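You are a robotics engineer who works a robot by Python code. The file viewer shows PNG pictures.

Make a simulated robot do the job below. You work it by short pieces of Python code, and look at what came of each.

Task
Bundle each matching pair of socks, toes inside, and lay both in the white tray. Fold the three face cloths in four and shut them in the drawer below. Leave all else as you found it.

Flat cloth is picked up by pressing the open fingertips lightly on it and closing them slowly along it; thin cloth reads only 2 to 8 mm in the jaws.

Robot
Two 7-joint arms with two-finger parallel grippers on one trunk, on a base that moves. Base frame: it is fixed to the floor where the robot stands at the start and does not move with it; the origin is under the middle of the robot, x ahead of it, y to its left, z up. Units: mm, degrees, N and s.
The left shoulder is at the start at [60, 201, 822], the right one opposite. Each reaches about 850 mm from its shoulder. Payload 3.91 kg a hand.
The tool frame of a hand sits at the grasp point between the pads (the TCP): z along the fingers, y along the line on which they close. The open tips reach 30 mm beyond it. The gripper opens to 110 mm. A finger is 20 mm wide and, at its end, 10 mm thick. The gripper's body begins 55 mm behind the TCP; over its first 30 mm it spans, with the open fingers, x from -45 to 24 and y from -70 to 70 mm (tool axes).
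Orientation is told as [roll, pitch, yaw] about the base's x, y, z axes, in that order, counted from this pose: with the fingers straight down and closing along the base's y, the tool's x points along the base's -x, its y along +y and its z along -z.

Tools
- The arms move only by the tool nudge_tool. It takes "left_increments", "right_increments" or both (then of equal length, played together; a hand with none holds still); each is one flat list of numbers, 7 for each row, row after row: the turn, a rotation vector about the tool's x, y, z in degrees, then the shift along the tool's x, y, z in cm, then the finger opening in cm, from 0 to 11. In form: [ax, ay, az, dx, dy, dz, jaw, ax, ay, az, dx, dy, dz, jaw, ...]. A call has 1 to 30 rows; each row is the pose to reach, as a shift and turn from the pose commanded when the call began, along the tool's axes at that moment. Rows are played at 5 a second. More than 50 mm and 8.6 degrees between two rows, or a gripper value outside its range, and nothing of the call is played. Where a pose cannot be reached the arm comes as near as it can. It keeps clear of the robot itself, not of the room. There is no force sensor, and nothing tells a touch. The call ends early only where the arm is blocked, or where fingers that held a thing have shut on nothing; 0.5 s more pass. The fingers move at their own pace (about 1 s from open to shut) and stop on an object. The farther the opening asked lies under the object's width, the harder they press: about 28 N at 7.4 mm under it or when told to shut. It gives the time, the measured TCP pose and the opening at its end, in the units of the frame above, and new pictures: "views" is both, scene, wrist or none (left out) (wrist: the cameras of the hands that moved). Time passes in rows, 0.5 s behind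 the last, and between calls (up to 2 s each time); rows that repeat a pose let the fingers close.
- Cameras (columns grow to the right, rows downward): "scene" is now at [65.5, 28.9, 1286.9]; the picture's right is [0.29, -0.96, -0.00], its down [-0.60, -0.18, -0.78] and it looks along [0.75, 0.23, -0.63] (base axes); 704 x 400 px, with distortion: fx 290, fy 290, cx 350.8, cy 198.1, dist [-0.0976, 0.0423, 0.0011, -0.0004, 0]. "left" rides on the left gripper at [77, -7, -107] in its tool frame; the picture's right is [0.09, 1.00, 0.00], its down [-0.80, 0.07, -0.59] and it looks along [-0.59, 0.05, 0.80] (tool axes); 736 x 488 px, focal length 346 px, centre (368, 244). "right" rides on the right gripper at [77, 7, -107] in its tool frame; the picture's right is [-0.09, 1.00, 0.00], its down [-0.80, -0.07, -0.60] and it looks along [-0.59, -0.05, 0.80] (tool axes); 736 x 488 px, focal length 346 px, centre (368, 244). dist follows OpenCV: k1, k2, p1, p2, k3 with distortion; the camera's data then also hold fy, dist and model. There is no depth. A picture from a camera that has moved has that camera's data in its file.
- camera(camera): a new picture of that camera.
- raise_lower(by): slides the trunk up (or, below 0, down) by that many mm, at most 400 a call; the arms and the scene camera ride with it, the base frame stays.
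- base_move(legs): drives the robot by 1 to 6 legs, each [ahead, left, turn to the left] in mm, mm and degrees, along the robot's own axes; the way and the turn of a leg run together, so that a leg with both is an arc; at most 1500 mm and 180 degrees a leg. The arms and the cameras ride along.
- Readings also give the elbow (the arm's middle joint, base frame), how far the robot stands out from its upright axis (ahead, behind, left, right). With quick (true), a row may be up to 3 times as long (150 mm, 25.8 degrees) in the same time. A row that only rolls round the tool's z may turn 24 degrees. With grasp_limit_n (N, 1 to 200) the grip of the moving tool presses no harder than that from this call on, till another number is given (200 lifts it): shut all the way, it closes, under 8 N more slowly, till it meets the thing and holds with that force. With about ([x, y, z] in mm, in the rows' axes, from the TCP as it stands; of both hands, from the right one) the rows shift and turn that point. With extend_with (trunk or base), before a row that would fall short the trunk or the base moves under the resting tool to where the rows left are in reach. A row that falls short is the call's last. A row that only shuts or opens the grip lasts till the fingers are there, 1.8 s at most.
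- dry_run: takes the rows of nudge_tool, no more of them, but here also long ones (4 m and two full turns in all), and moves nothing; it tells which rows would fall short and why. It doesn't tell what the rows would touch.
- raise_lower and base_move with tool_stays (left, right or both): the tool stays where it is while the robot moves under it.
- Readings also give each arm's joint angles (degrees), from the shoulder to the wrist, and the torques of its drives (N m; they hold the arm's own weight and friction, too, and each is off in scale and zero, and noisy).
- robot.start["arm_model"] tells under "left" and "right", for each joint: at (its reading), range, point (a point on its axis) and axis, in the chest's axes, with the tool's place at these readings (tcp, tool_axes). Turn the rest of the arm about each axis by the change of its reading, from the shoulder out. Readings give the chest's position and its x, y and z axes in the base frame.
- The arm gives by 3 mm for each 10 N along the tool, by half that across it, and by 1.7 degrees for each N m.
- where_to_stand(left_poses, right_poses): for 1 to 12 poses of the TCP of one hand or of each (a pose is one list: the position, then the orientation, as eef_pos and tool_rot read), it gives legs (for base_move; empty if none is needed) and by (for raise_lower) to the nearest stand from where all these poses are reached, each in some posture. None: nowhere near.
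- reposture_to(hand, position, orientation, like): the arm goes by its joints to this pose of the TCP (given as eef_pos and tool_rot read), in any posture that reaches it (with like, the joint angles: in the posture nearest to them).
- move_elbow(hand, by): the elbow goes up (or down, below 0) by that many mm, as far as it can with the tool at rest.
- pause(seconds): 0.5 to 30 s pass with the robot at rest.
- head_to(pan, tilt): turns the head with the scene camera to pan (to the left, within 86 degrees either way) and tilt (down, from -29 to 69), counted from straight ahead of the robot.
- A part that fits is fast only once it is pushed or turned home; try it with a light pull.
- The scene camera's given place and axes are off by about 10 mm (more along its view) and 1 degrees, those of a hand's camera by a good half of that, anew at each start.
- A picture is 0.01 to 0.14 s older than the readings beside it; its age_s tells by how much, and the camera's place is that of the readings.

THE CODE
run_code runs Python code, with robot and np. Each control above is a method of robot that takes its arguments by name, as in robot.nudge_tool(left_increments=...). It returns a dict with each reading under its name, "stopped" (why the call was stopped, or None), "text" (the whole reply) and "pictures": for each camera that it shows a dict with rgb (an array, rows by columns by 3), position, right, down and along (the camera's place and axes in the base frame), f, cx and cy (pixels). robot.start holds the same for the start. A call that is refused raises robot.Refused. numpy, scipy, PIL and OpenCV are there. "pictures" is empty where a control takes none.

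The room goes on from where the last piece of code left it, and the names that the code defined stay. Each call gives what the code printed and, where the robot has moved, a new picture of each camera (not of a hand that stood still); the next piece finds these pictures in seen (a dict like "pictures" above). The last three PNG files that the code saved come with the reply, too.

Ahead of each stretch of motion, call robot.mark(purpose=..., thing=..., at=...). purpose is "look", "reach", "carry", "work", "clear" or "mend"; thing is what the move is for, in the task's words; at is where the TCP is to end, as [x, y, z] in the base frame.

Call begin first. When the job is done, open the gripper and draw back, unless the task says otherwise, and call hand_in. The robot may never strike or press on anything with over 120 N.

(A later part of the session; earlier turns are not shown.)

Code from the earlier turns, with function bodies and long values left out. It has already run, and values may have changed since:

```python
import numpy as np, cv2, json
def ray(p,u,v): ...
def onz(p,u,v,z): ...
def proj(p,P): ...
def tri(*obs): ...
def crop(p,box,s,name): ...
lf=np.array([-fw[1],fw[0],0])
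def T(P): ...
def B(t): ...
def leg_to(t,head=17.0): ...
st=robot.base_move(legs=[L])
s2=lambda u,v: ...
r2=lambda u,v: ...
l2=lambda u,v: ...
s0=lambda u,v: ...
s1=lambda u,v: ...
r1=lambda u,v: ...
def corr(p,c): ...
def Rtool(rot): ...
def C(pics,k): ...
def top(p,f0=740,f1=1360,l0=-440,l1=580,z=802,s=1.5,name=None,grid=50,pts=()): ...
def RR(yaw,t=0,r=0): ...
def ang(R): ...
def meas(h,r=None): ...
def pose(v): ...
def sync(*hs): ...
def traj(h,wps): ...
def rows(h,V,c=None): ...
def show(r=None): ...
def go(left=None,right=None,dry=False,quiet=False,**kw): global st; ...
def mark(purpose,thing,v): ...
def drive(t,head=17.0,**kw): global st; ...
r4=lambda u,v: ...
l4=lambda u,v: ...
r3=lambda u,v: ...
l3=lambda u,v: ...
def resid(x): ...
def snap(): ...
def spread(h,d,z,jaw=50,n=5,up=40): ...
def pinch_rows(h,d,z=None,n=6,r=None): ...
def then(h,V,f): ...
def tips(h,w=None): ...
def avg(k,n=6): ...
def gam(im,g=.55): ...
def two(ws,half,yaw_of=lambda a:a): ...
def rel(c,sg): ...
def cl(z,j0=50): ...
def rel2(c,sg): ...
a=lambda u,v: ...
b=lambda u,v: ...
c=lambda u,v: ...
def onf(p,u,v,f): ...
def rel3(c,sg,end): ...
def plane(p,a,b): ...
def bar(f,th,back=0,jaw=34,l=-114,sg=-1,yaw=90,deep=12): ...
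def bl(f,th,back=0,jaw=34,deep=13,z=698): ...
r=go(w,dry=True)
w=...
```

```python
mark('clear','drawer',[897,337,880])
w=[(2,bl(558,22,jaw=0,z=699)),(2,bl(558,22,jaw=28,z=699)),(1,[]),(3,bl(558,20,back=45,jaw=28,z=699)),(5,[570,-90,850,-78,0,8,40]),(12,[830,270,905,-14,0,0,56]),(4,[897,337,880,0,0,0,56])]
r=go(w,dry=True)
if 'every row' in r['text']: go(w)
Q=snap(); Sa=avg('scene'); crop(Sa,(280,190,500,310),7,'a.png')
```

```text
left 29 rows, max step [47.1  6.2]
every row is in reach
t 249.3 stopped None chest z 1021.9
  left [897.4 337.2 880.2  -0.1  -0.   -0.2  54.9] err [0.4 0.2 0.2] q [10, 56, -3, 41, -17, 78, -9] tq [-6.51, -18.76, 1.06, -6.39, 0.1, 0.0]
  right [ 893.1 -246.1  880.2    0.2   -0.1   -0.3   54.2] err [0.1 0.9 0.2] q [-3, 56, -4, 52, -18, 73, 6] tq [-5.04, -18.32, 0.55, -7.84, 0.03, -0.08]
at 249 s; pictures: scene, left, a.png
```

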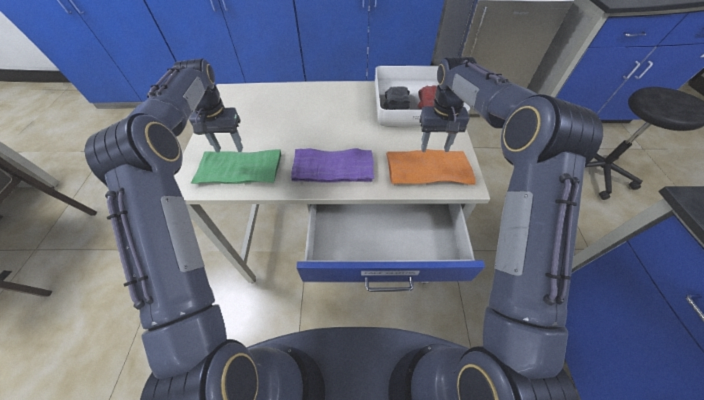

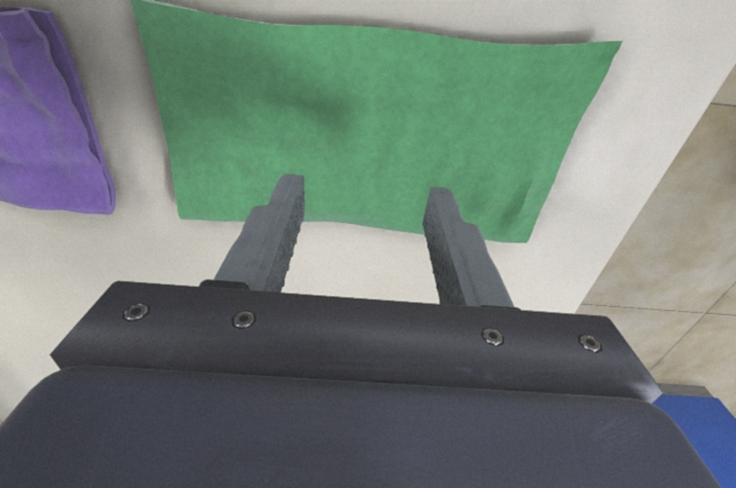

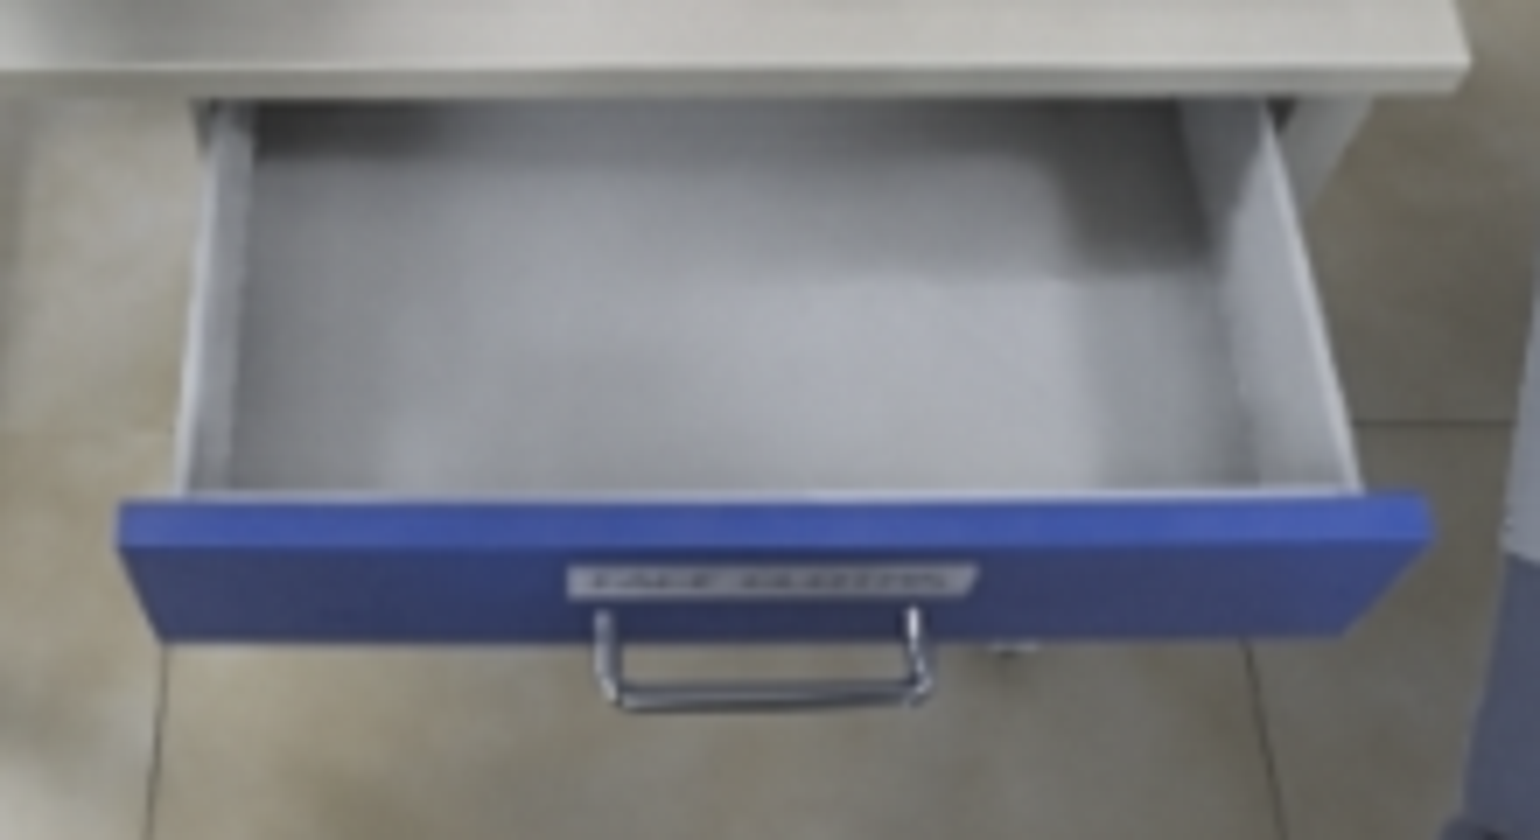

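```python
a=lambda u,v:(Sa,280+u/7-.5,190+v/7-.5)
print('panel',[T(onz(*a(*uv),768)) for uv in [(120,503),(118,547),(1420,497),(1433,540)]],'bottom',[T(onz(*a(*uv),665)) for uv in [(162,641),(1342,635)]])
for z in (740,750,760): print('wall top',z,[T(onz(*a(*uv),z))[:2] for uv in [(188,490),(220,120),(1345,490),(1262,110)]])
for z in (670,680,690): print('floor edge',z,[T(onz(*a(*uv),z))[:2] for uv in [(226,490),(252,120),(1262,490),(1182,110)]])
print('bar',onf(*a(770,700),560))
top(Q['left'],800,1000,190,490,z=808,s=3.5,grid=20,name='a.png',pts=tips('left'))
top(Sa,780,1000,-420,490,z=808,s=1.7,grid=20,name='b.png');None
```

```text
panel [array([606.8, 126. , 768. ]), array([589.9, 124.8, 768. ]), array([ 608.8, -349.7,  768. ]), array([ 592.1, -350.6,  768. ])] bottom [array([590.7, 124.8, 665. ]), array([ 592.9, -351.8,  665. ])]
wall top 740 [array([624.1, 106.6]), array([792.4, 109.1]), array([ 623.8, -334.3]), array([ 798. , -337.1])]
wall top 750 [array([619.8, 104.8]), array([785.8, 107.2]), array([ 619.5, -330. ]), array([ 791.3, -332.8])]
wall top 760 [array([615.6, 103. ]), array([779.2, 105.4]), array([ 615.3, -325.7]), array([ 784.6, -328.4])]
floor edge 670 [array([654. , 103.5]), array([838.6, 107. ]), array([ 653.8, -329.1]), array([ 844.6, -329.3])]
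floor edge 680 [array([649.7, 101.8]), array([832. , 105.4]), array([ 649.6, -325.3]), array([ 838. , -325.4])]
floor edge 690 [array([645.5, 100.2]), array([825.4, 103.7]), array([ 645.3, -321.4]), array([ 831.3, -321.6])]
bar [ 560.  -114.9  691.2]
at 249 s; pictures: a.png, b.png
```

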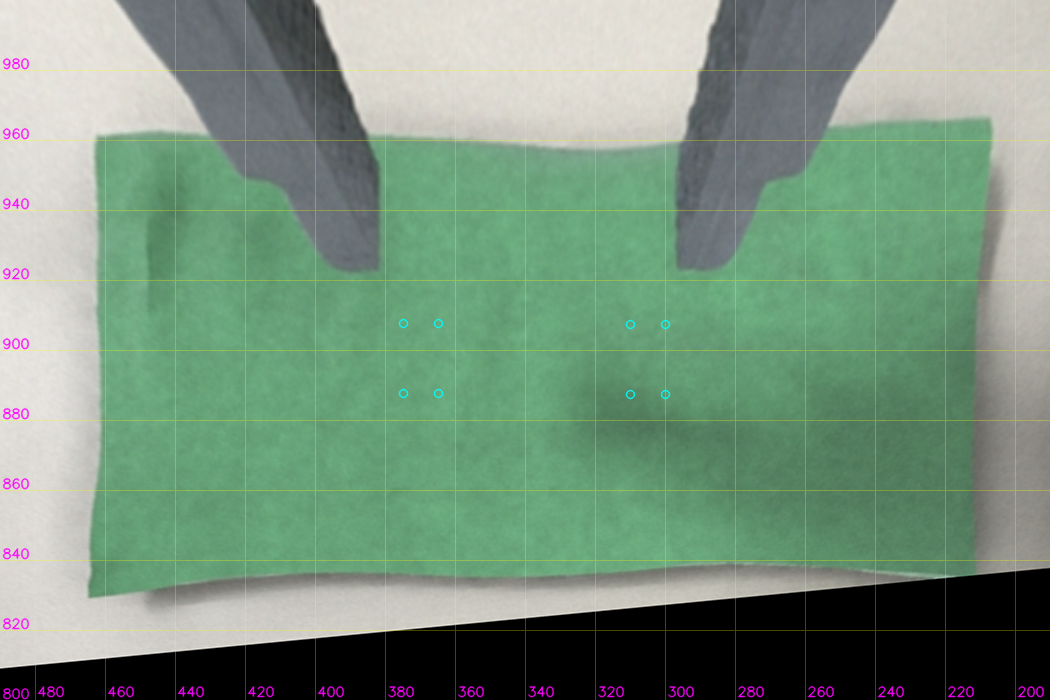

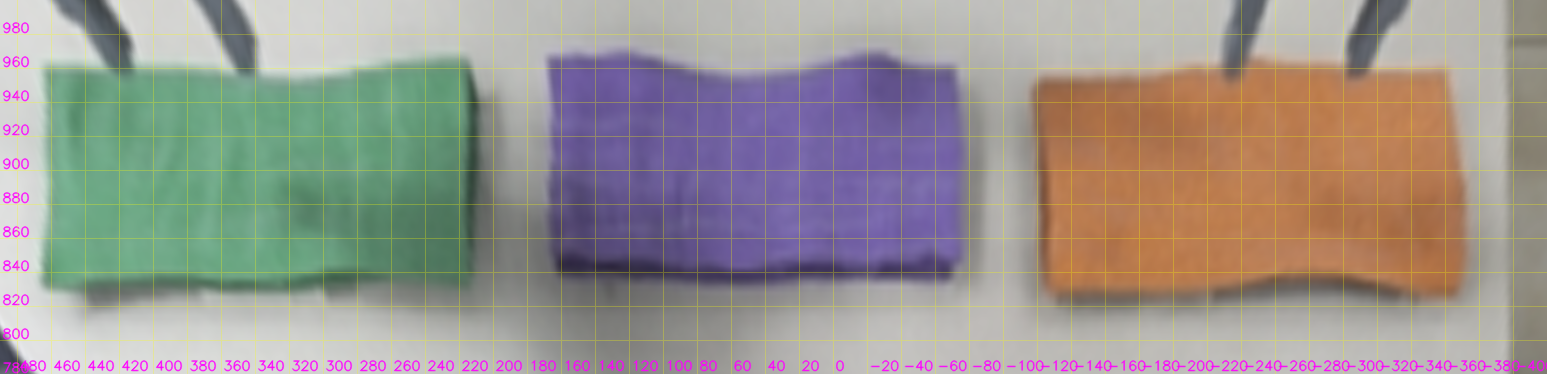

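```python
mark('reach','orange face cloth',[896,-248,806])
go(right=[(7,[896,-248.5,803.3,0,0,0,60]),(1,[])]+cl(803.6,60))
```

```text
t 253.9 stopped None chest z 1022.0
  left [897.5 336.9 880.3  -0.2  -0.   -0.2  54.9] err [ 0.5 -0.1  0.3] q [10, 57, -3, 41, -17, 78, -9] tq [-5.9, -18.99, 1.07, -5.93, 0.09, -0.05]
  right [ 896.7 -247.4  806.9    0.     0.3   -0.1   10.5] err [0.7 1.1 3.3] q [0, 61, -4, 54, -18, 65, 6] tq [-3.98, -16.04, 0.38, -5.86, -0.02, 0.04]
at 254 s; pictures: scene, right
```

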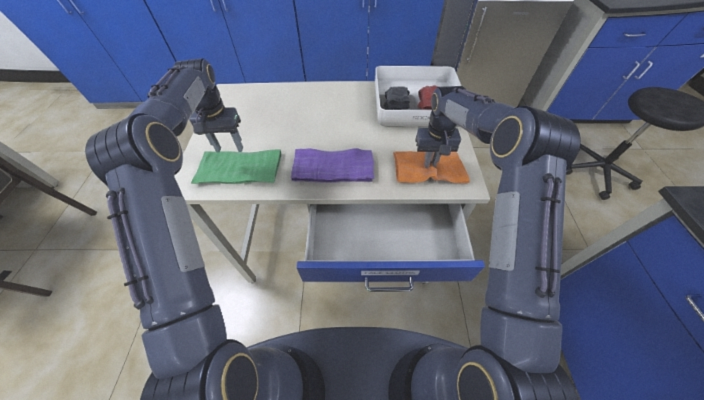

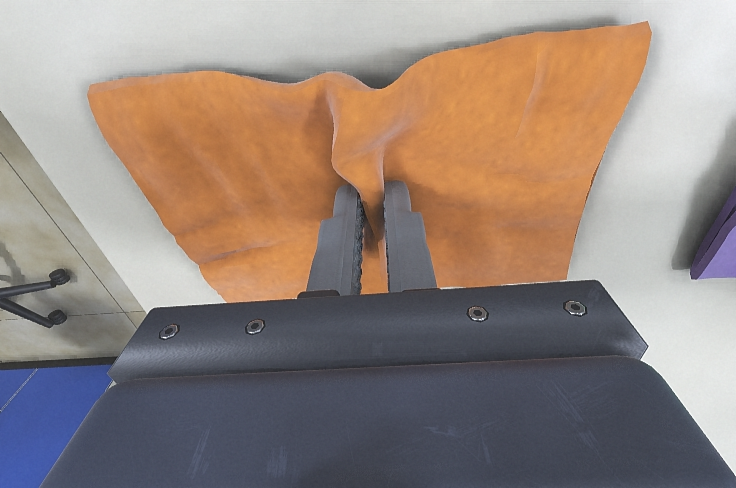

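```python
mark('work','orange face cloth',[715,-275,915])
go(right=[(5,[885,-250,915,0,0,0]),(3,[830,-258,935,0,0,-3]),(5,[712,-272,905,0,0,-10])])
Q=snap(); Sa=avg('scene'); crop(Sa,(380,150,540,290),6,'a.png')
```

```text
t 257.5 stopped None chest z 1021.9
  left [897.5 336.7 880.3  -0.2  -0.   -0.2  54.9] err [ 0.5 -0.3  0.3] q [10, 57, -3, 41, -17, 78, -9] tq [-5.99, -19.39, 0.87, -6.16, 0.07, -0.06]
  right [ 711.7 -272.6  905.4    0.    -0.1  -10.     9.5] err [-0.3 -0.6  0.4] q [-13, 27, -11, 102, -30, 58, 21] tq [-2.76, -11.31, 0.74, -7.32, -0.1, 0.01]
at 258 s; pictures: scene, right, a.png
```

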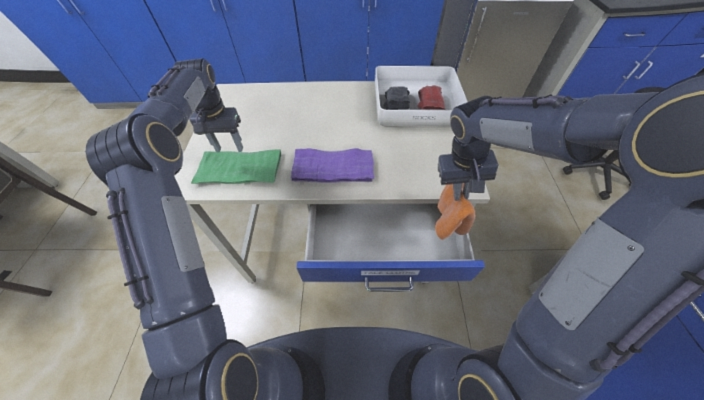

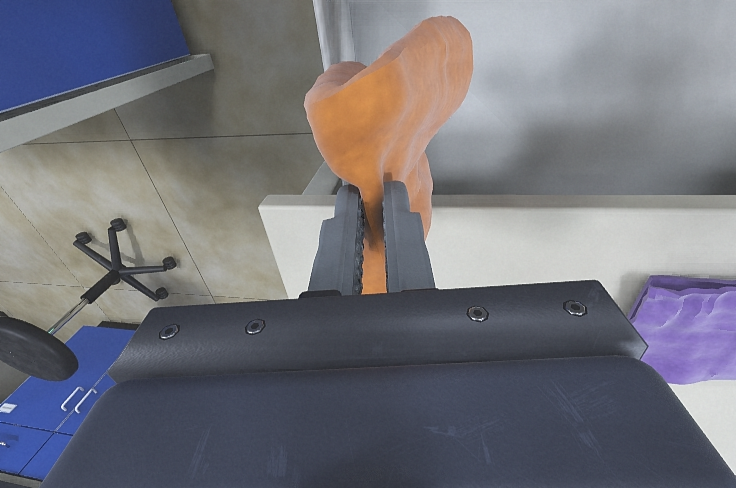

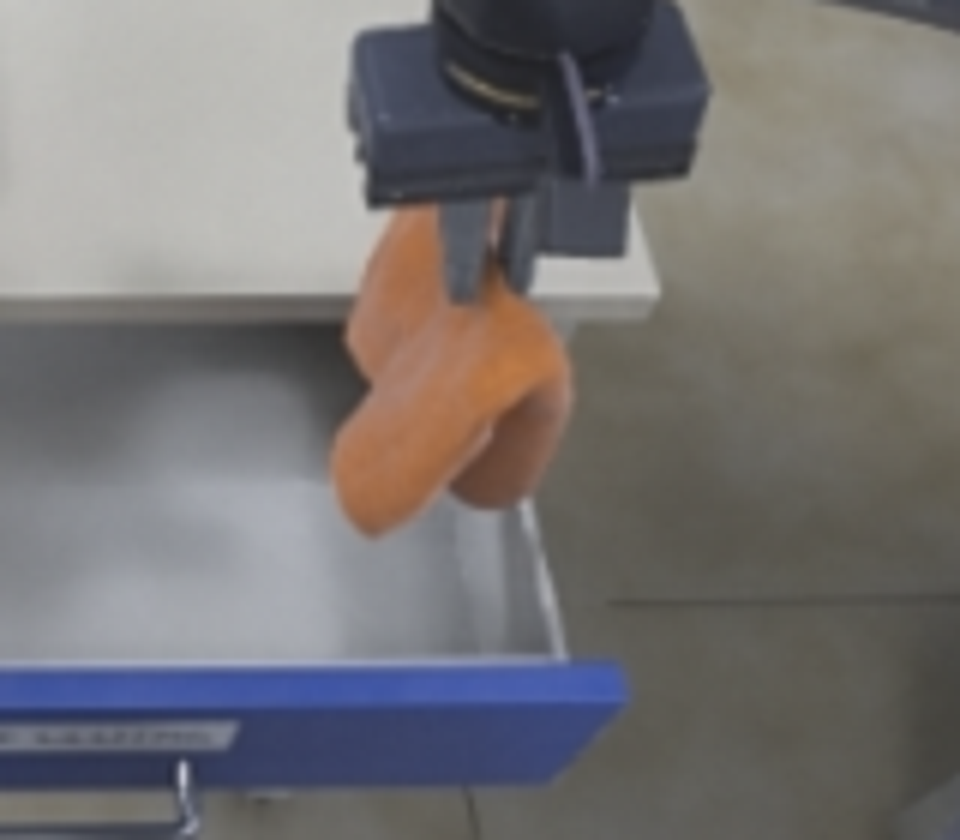

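```python
mark('carry','orange face cloth',[710,-282,810])
w=[(10,[710,-282,812,0,0,-62])]
r=go(right=w,dry=True)
if 'every row' in r['text']: go(right=w)
Q=snap(); Sa=avg('scene'); crop(Sa,(340,150,520,290),6,'a.png')
```

```text
right 10 rows, max step [16.4  7.7]
every row is in reach
t 260.2 stopped None chest z 1021.6
  left [897.7 337.3 880.   -0.2  -0.   -0.2  54.9] err [0.7 0.3 0. ] q [10, 57, -3, 41, -17, 78, -9] tq [-5.81, -18.97, 0.96, -6.65, 0.05, 0.02]
  right [ 709.8 -282.7  812.1    0.1   -0.   -62.2    9.1] err [-0.2 -0.7  0.1] q [-34, 67, -25, 97, -56, 70, 63] tq [-4.37, -15.37, -1.91, -4.33, -0.47, 0.82]
at 261 s; pictures: scene, right, a.png
```

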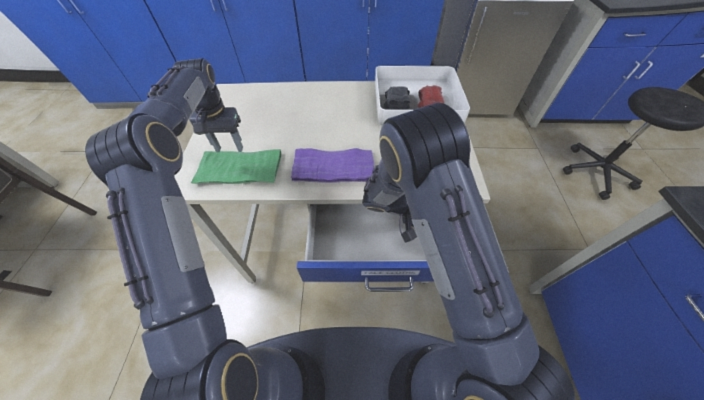

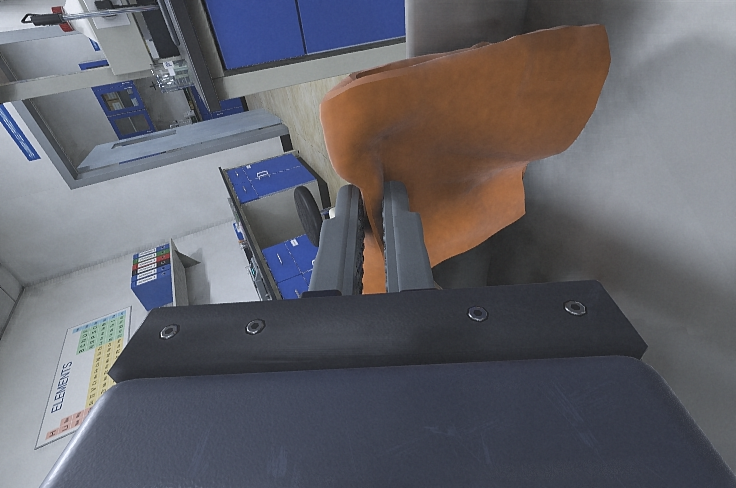

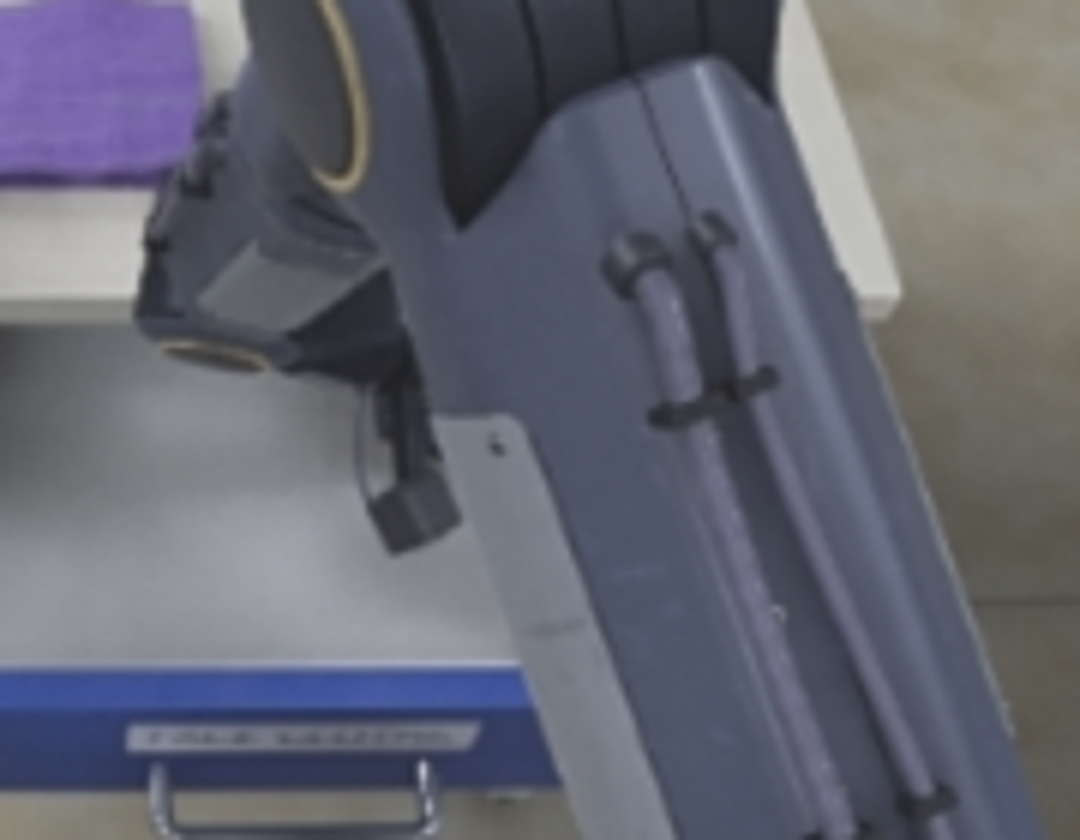

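```python
tip=meas('right')[:3]
def along(p,uv,tip,Ls=(90,105,120)):
    o,d=ray(p,*uv); out=[]
    for Lq in Ls:
        b=(o-B(tip))@d; c=np.sum((o-B(tip))**2)-Lq**2; t=-b+np.sqrt(max(b*b-c,0)); out.append(T(o+d*t)-tip)
    return out
for uv in [(603,27),(610,60),(572,147),(525,165),(525,214)]: print(uv,along(Q['right'],uv,tip))
print([onf(Q['right'],*uv,655)-tip for uv in [(325,100),(400,65),(520,38),(603,27)]])
# drawer wall top edge and floor edge as seen here
def onl(p,u,v,l):
    o,d=ray(p,u,v); return T(o+d*(l-o@lf)/(d@lf))
print([onl(Q['right'],*uv,-327) for uv in [(407,10),(527,10),(525,25)]])
```

```text
(603, 27) [array([-65.8,  58. , -47.7]), array([-61.9,  40.4, -74.6]), array([ -57.7,   21.9, -102.9])]
(610, 60) [array([-57.6,  61.2, -50. ]), array([-50.6,  41.5, -82.1]), array([ -44.8,   25.5, -108.4])]
(572, 147) [array([-16.4,  37.2, -80.3]), array([  -6.2,   22.9, -102.3]), array([   1.8,   11.8, -119.4])]
(525, 165) [array([  5.4,   7.6, -89.5]), array([  13.8,   -4.2, -104. ]), array([  21.5,  -14.8, -117.1])]
(525, 214) [array([ 28.7,  18.8, -83.2]), array([ 39.4,   8.2, -97. ]), array([  49. ,   -1.4, -109.5])]
[array([-54.8,  24.3,  24. ]), array([-54.8,  -0.5, -17.6]), array([-54.8,  -3.9, -84.2]), array([ -54.8,    8.9, -122.7])]
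[array([ 640.7, -327. ,  763.1]), array([ 649.5, -327. ,  681.7]), array([ 656.9, -327. ,  681.5])]
at 261 s; pictures: none, as the robot has not moved
```

```python
mark('carry','orange face cloth',[710,-212,695])
w=[(4,[708,-322,878,0,0,-55]),(3,[708,-378,870,0,0,-50]),(2,[708,-380,838,0,0,-50]),(3,[709,-335,800,0,0,-48]),(3,[710,-285,755,0,0,-45]),(3,[710,-248,712,0,0,-43]),(3,[710,-212,696,0,0,-42])]
r=go(right=w,dry=True)
if 'every row' in r['text']: go(right=w)
Q=snap(); Sa=avg('scene'); crop(Sa,(340,170,520,290),6,'a.png')
```

```text
right 21 rows, max step [27.3  2.3]
every row is in reach
t 265.4 stopped None chest z 1020.8
  left [897.6 337.3 880.1  -0.2  -0.   -0.2  54.9] err [0.6 0.3 0.1] q [10, 57, -3, 41, -17, 78, -9] tq [-6.03, -18.8, 0.9, -6.3, 0.12, -0.05]
  right [ 709.4 -212.3  696.9   -0.1    0.1  -42.3    9.1] err [-0.6 -0.3  0.9] q [-28, 74, -16, 92, -52, 56, 66] tq [-3.78, -15.91, -0.28, -3.83, -0.05, 0.22]
at 266 s; pictures: scene, right, a.png
```

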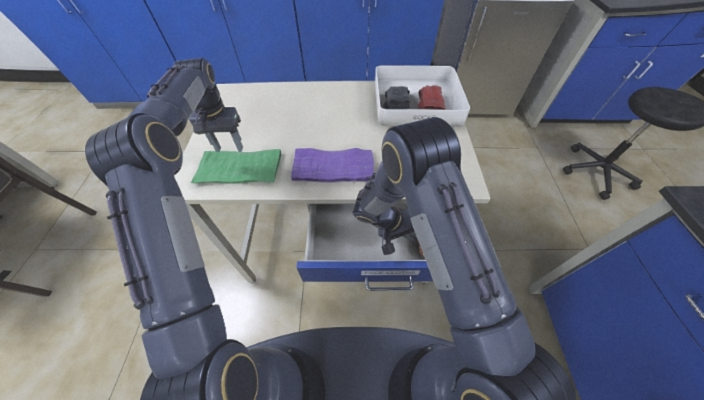

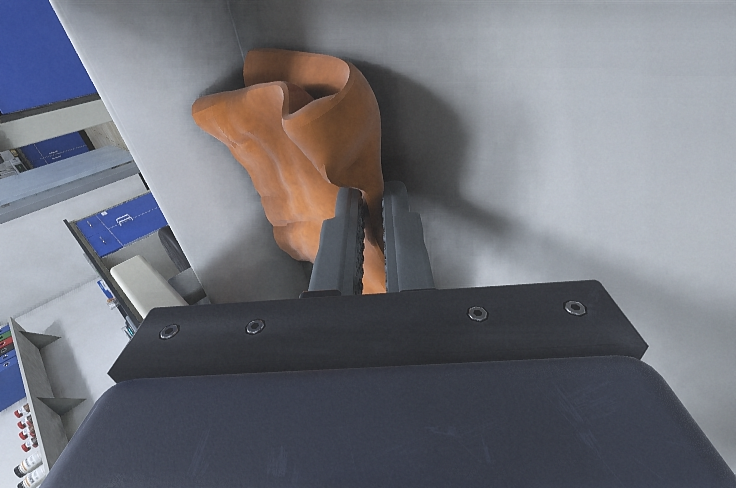

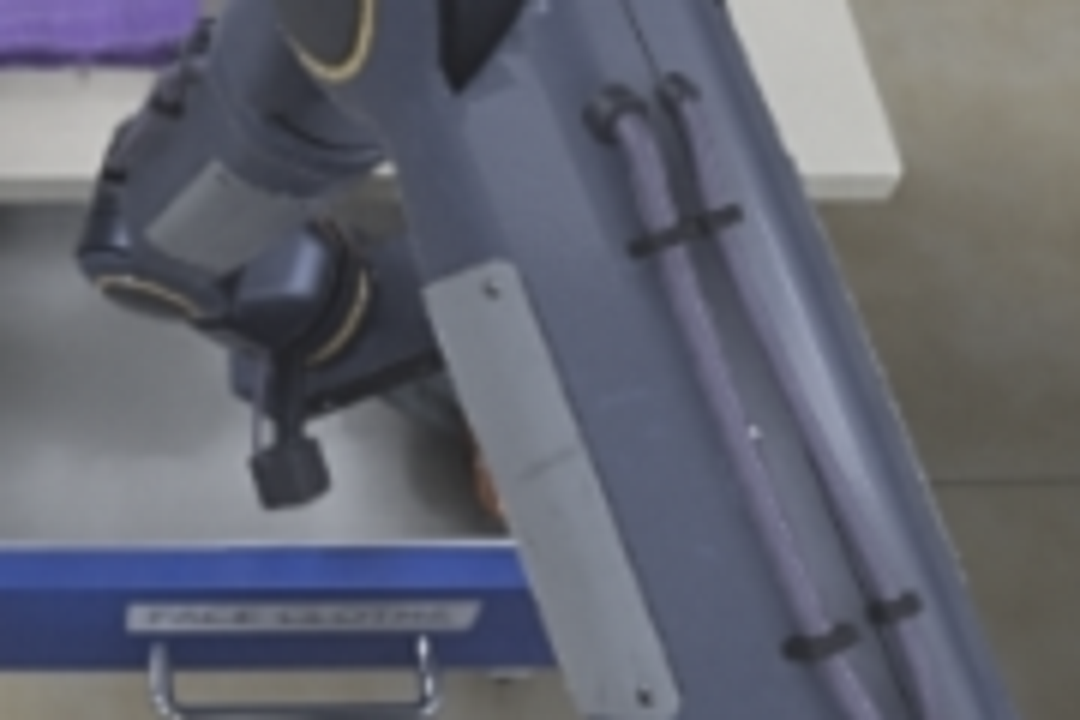

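```python
crop(Q['right'],(160,20,460,310),3.3,'a.png')
tip=meas('right')[:3]
print([onf(Q['right'],*uv,650) for uv in [(245,62),(250,50),(300,53),(345,60),(193,108),(280,85),(288,125)]])
print('floor/wall edge',[(onl(Q['right'],*uv,-327),T(onz(Q['right'],*uv,678))) for uv in [(230,10),(243,55)]])
print('wall top',[(onl(Q['right'],*uv,-327)) for uv in [(60,20),(150,190),(200,290)]])
```

```text
[array([ 650. , -267.6,  711.1]), array([ 650. , -302.1,  687.3]), array([ 650. , -256.8,  688.9]), array([ 650. , -218.8,  697. ]), array([ 650. , -213.3,  759.9]), array([ 650. , -210.3,  733.2]), array([ 650. , -175.3,  756.2])]
floor/wall edge [(array([ 632.2, -327. ,  678.8]), array([ 632.2, -328.4,  678. ])), (array([ 654.6, -327. ,  678.4]), array([ 654.7, -327.8,  678. ]))]
wall top [array([ 627.6, -327. ,  758. ]), array([ 708.9, -327. ,  758. ]), array([ 786.5, -327. ,  759.8])]
at 266 s; pictures: a.png
```

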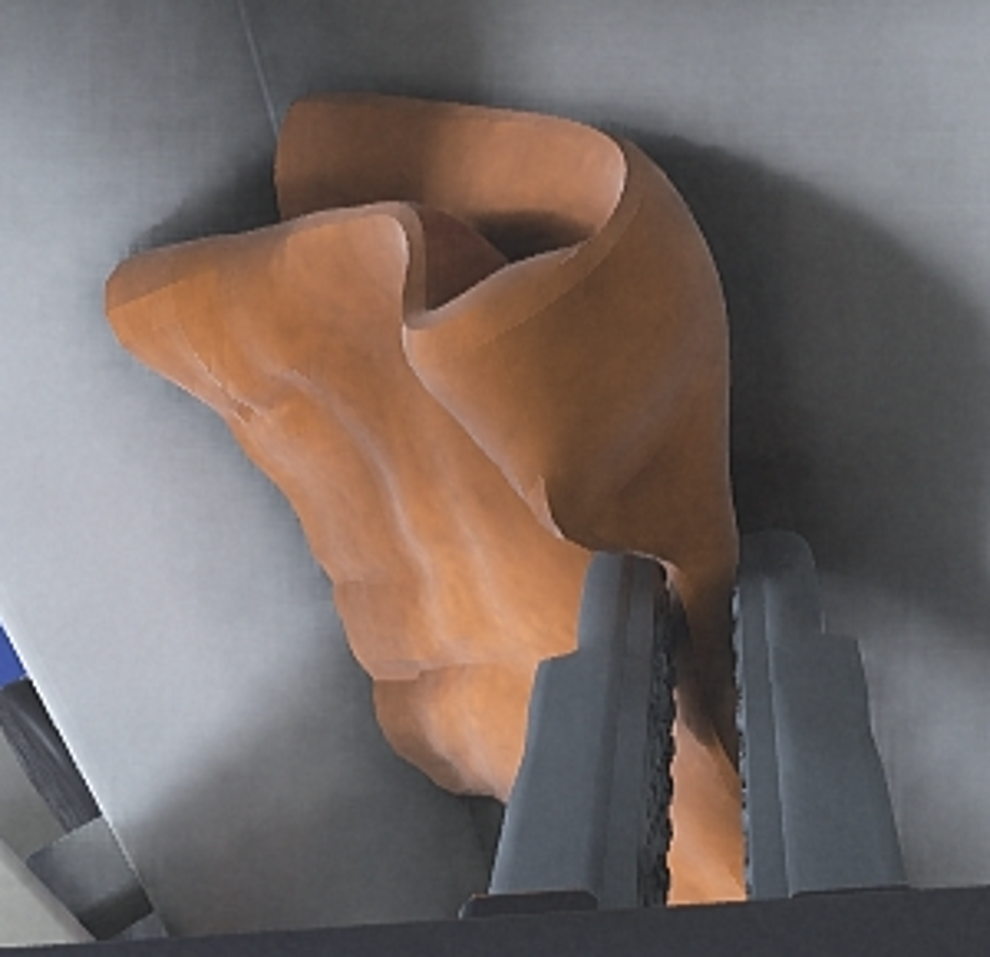

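```python
mark('carry','orange face cloth',[710,-198,691])
go(right=[(3,[710,-198,690.5,0,0,-42])],quiet=True)
mark('clear','orange face cloth',[720,-150,880])
w=[(2,[710,-207,699,0,0,-42,34]),(1,[]),(3,[710,-165,705,0,0,-40,34]),(4,[710,-150,770,0,0,-20,40]),(5,[715,-200,870,0,0,0,60])]
go(right=w)
Q=snap(); Sa=avg('scene'); crop(Sa,(380,190,500,280),9,'a.png')
```

```text
t 270.5 stopped None chest z 1021.3
  left [897.6 336.7 880.2  -0.2  -0.   -0.2  54.9] err [ 0.6 -0.3  0.2] q [10, 57, -3, 41, -17, 78, -9] tq [-6.07, -19.57, 1.11, -6.7, 0.08, -0.07]
  right [ 715.3 -200.4  869.9    0.     0.2   -0.1   58.5] err [ 0.3 -0.4 -0.1] q [-3, 32, 6, 103, -30, 52, 28] tq [-3.38, -12.09, 1.16, -6.82, -0.01, 0.09]
at 271 s; pictures: scene, right, a.png
```

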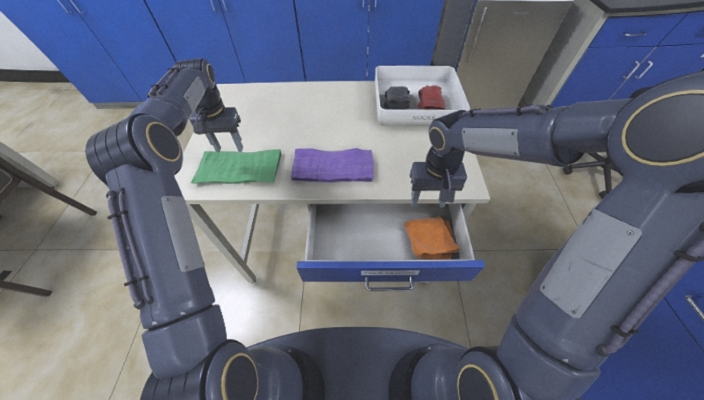

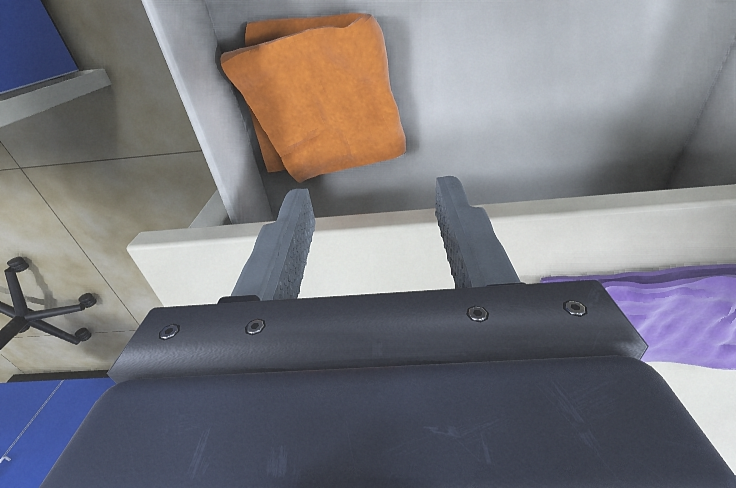

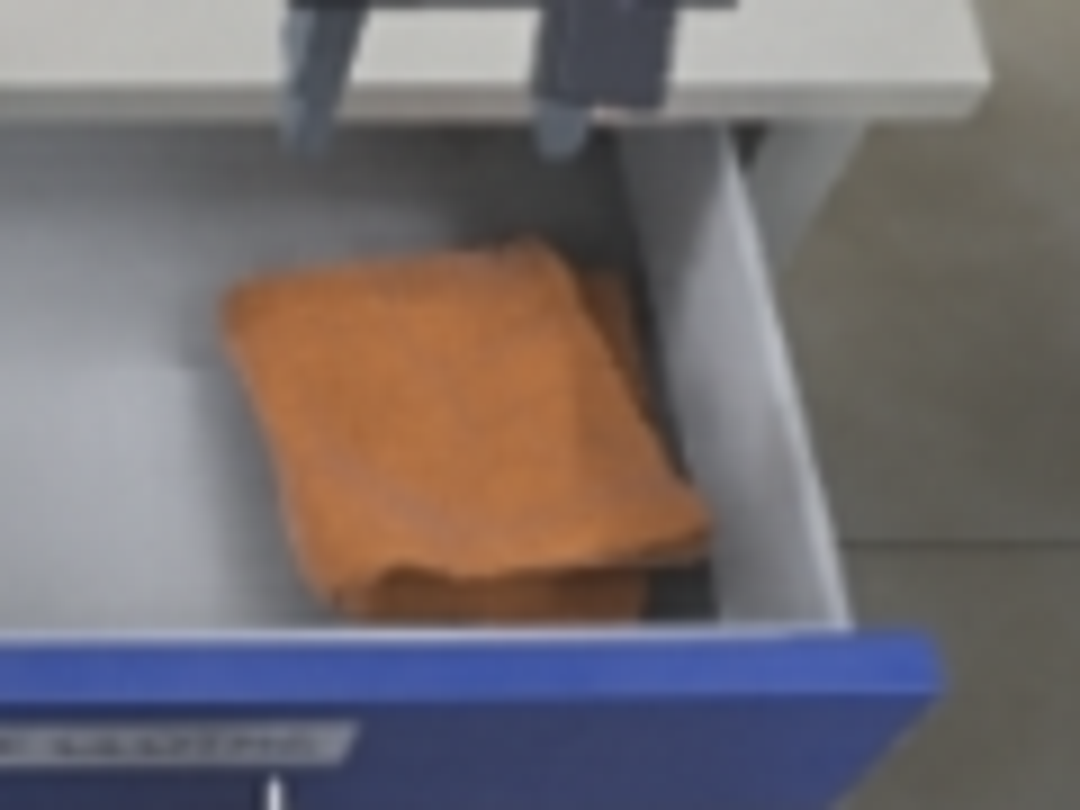

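```python
crop(Q['right'],(200,0,430,200),4.5,'a.png')
a=lambda u,v:(Sa,380+u/9-.5,190+v/9-.5); b=lambda u,v:(Q['right'],u,v)
for n,o in dict(topNear=[a(715,525),b(221,58)],topFar=[a(535,240),b(300,182)],botFar=[a(622,272),b(268,172)],botNear=[a(645,610),b(246,24)],foldFar=[a(222,300),b(405,151)],foldNear=[a(335,600),b(373,15)]).items():
    X,e=tri(*o); print(n,T(X),e)
top(Q['right'],620,820,-345,-150,z=692,s=4,grid=20,name='b.png');None
```

```text
topNear [ 669.6 -314.9  714. ] [1.4, 1.4]
topFar [ 789.2 -282.5  691.6] [1.2, 1.2]
botFar [ 776.6 -312.   690. ] [0.3, 0.3]
botNear [ 650.8 -295.4  692.4] [1.2, 1.2]
foldFar [ 768.1 -173.3  686.6] [0.3, 0.3]
foldNear [ 653.3 -195.8  697.4] [1.3, 1.3]
at 271 s; pictures: a.png, b.png
```

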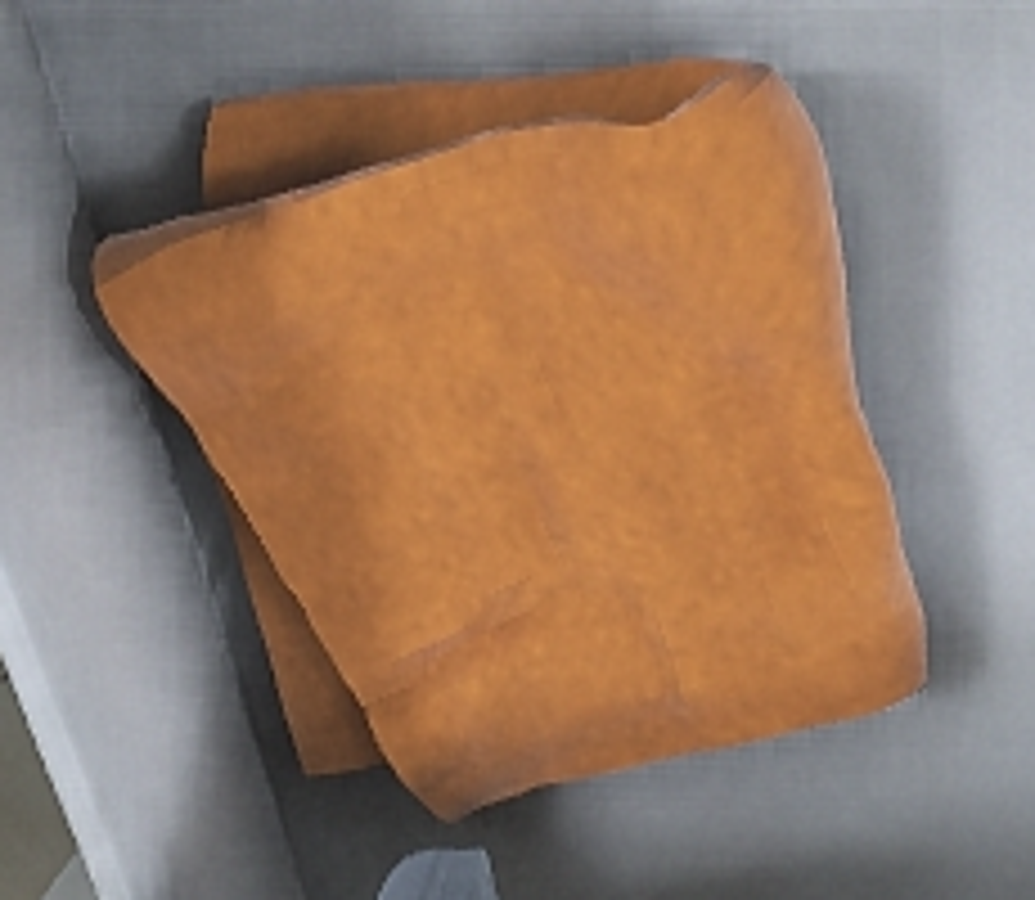

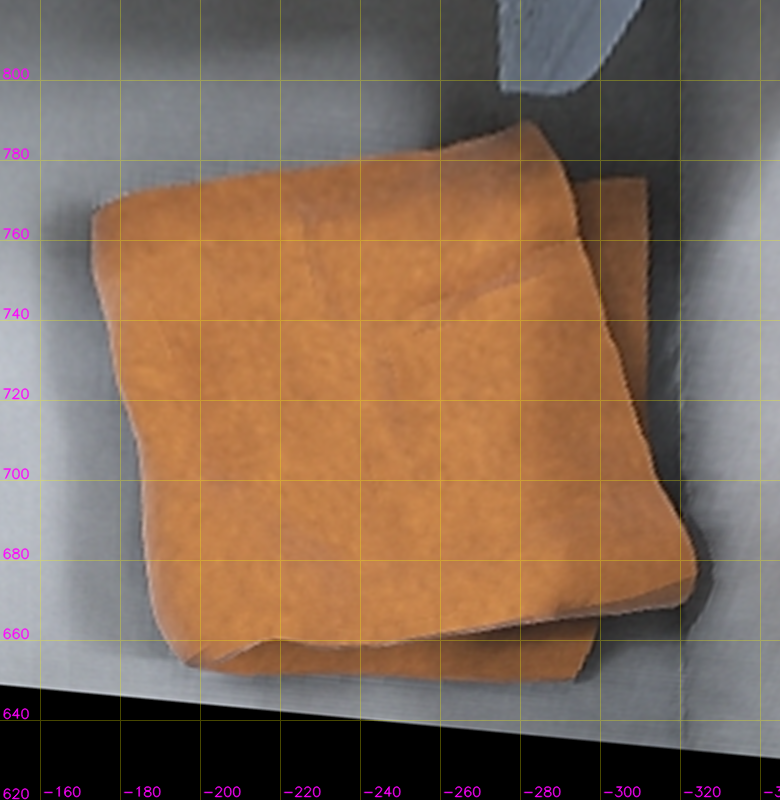

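```python
mark('reach','green face cloth',[929,336,806])
w=[(8,[929,335.5,803.5,0,0,0,60]),(1,[])]+cl(803.8,60)
r=go(w,dry=True)
if 'every row' in r['text']: go(w)
```

```text
left 11 rows, max step [15.2  0. ]
every row is in reach
t 275.0 stopped None chest z 1021.4
  left [930.3 334.6 806.9  -0.1   0.3  -0.   11.2] err [ 1.3 -0.9  3.1] q [12, 70, -3, 27, -17, 78, -10] tq [-5.09, -17.57, 0.22, -4.46, -0.03, -0.16]
  right [ 715.2 -200.8  869.9    0.     0.2   -0.1   58.5] err [ 0.2 -0.8 -0.1] q [-3, 32, 6, 103, -30, 52, 28] tq [-3.48, -12.43, 0.67, -6.7, 0.02, -0.01]
at 275 s; pictures: scene, left
```

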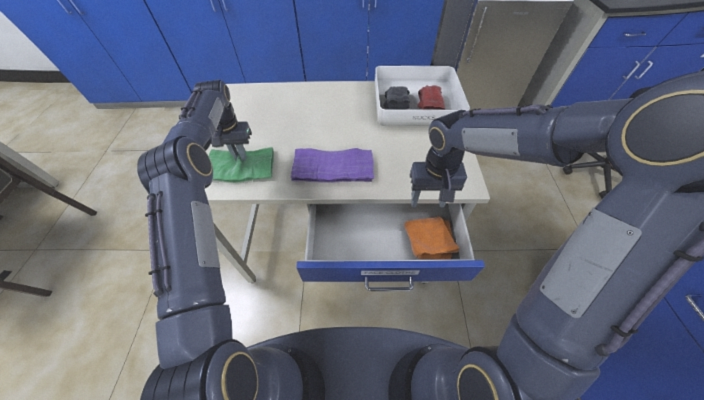

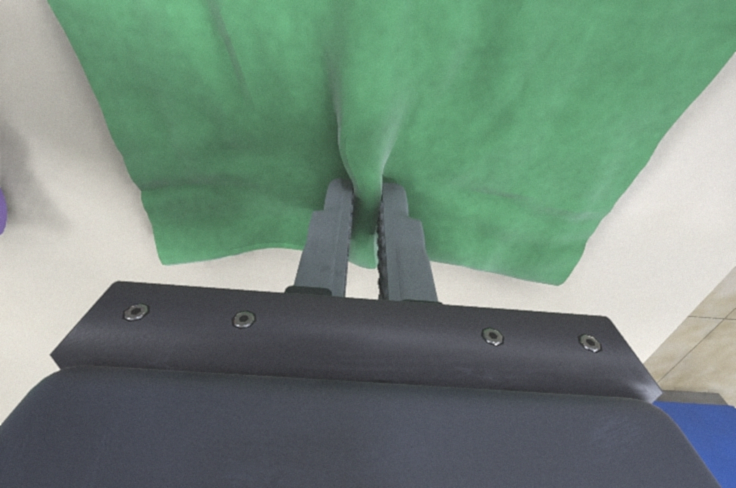

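```python
mark('work','green face cloth',[720,175,900])
L=[(5,[895,325,915,0,0,0]),(4,[810,260,940,0,0,8]),(5,[718,178,900,0,0,32])]
R=[(10,[860,-360,940,0,0,0,60])]
r=go(L,R,dry=True)
if 'every row' in r['text']: go(L,R)
Q=snap(); Sa=avg('scene'); crop(Sa,(220,150,380,290),6,'a.png')
```

```text
left 14 rows, max step [36.4  6.4]
right 14 rows, max step [33.6  0. ]
every row is in reach
t 278.8 stopped None chest z 1021.5
  left [718.1 177.5 899.7   0.2   0.2  31.9   9.8] err [ 0.1 -0.5 -0.3] q [-29, 40, -13, 98, -44, 69, 44] tq [-3.47, -12.21, 0.12, -4.5, -0.47, 0.31]
  right [ 860.  -360.3  939.8    0.     0.1   -0.1   58.5] err [-0.  -0.3 -0.2] q [10, 45, 5, 54, -24, 80, -2] tq [-4.67, -17.25, 0.88, -7.81, 0.01, 0.0]
at 279 s; pictures: scene, right, left, a.png
```

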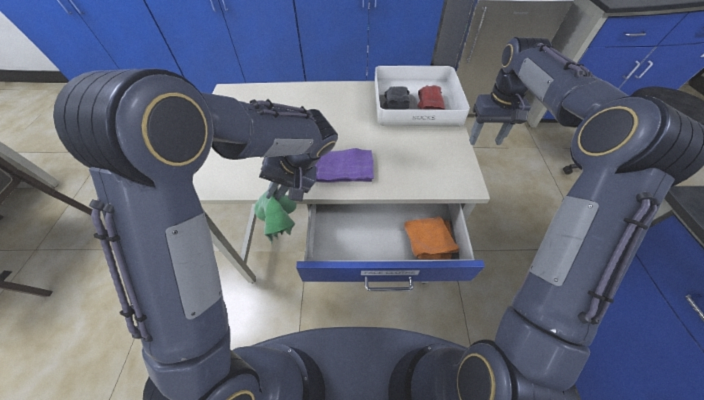

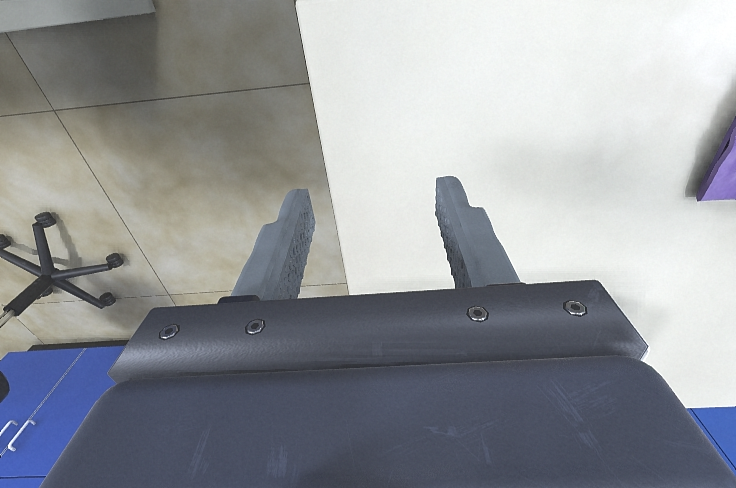

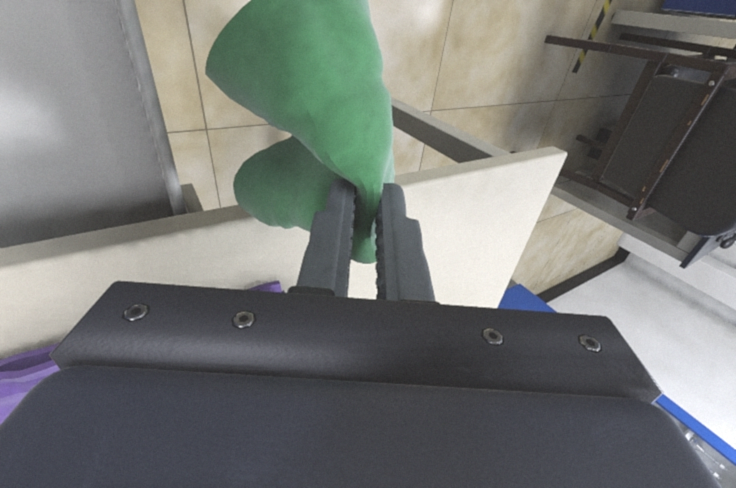

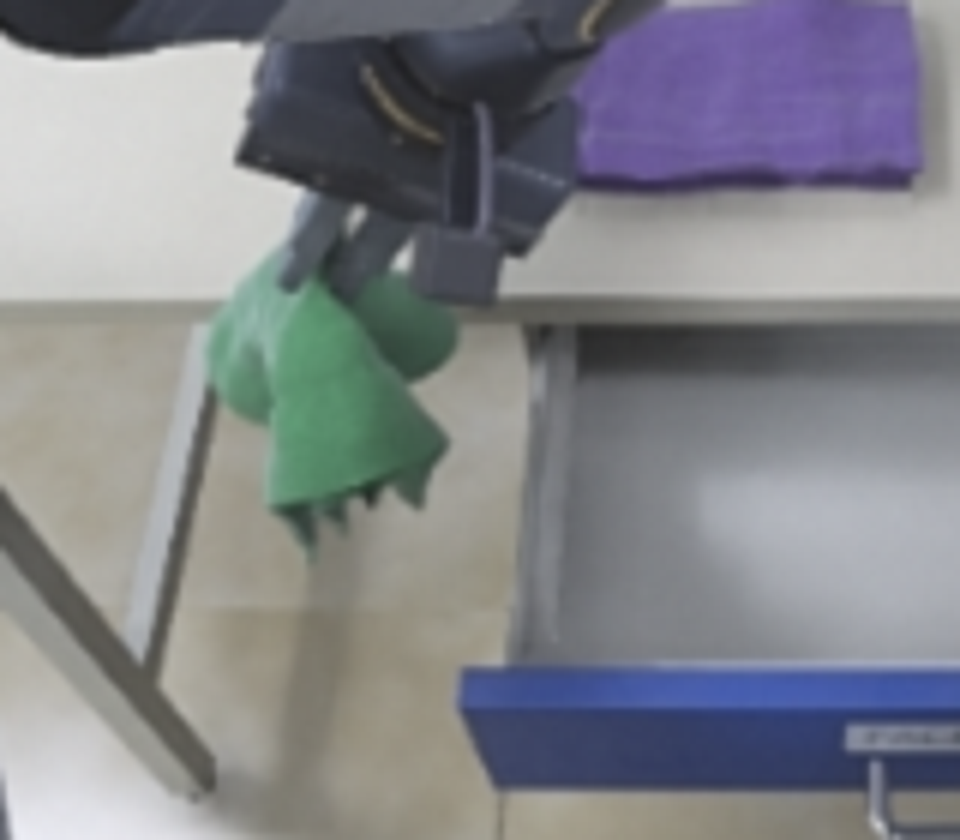

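```python
a=lambda u,v:(Sa,220+u/6-.5,150+v/6-.5); b=lambda u,v:(Q['left'],u,v)
tip=meas('left')[:3]
for n,o in dict(leg=[a(457,335),b(235,188)],cone=[a(448,440),b(206,70)]).items():
    X,e=tri(*o); print(n,T(X),T(X)-tip,e)
for uv in [(312,560),(420,508),(272,505),(215,350),(255,420)]: print(uv,[onf(*a(*uv),f) for f in (660,700,740)])
```

```text
leg [749.5 138.  810.3] [ 31.4 -39.5 -89.4] [0.7, 0.7]
cone [675.1 126.6 844.7] [-43.  -50.9 -55.1] [0.3, 0.3]
(312, 560) [array([660. , 200.1, 763.9]), array([700. , 226.4, 682.8]), array([740. , 252.8, 601.7])]
(420, 508) [array([660. , 141.8, 813.9]), array([700. , 161.3, 738.6]), array([740. , 180.8, 663.3])]
(272, 505) [array([660. , 204.7, 815.6]), array([700. , 231.6, 740.5]), array([740. , 258.5, 665.4])]
(215, 350) [array([660. , 194.8, 934.9]), array([700. , 220.5, 873.7]), array([740. , 246.2, 812.6])]
(255, 420) [array([660. , 193.2, 885.3]), array([700. , 218.7, 818.3]), array([740. , 244.2, 751.4])]
at 279 s; pictures: none, as the robot has not moved
```

```python
mark('carry','green face cloth',[718,-60,693])
w=[(4,[718,182,815,0,0,46]),(3,[718,128,792,0,0,46]),(3,[718,78,758,0,0,45]),(3,[718,32,712,0,0,43]),(4,[718,-60,692,0,0,40])]
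r=go(w,dry=True)
if 'every row' in r['text']: go(w)
Q=snap(); Sa=avg('scene'); crop(Sa,(290,170,470,290),6,'a.png')
```

```text
left 17 rows, max step [30.7  4.8]
every row is in reach
t 282.9 stopped None chest z 1020.9
  left [718.  -60.1 692.6   0.1  -0.1  40.7   9.9] err [ 0.  -0.1  0.6] q [-41, 93, -6, 54, -38, 82, 62] tq [-5.02, -18.21, 0.9, -4.18, 0.2, -0.2]
  right [ 860.  -360.5  939.7    0.     0.1    0.    58.5] err [ 0.  -0.5 -0.3] q [10, 45, 5, 54, -24, 80, -2] tq [-4.37, -17.36, 0.72, -8.31, 0.07, 0.0]
at 283 s; pictures: scene, left, a.png
```

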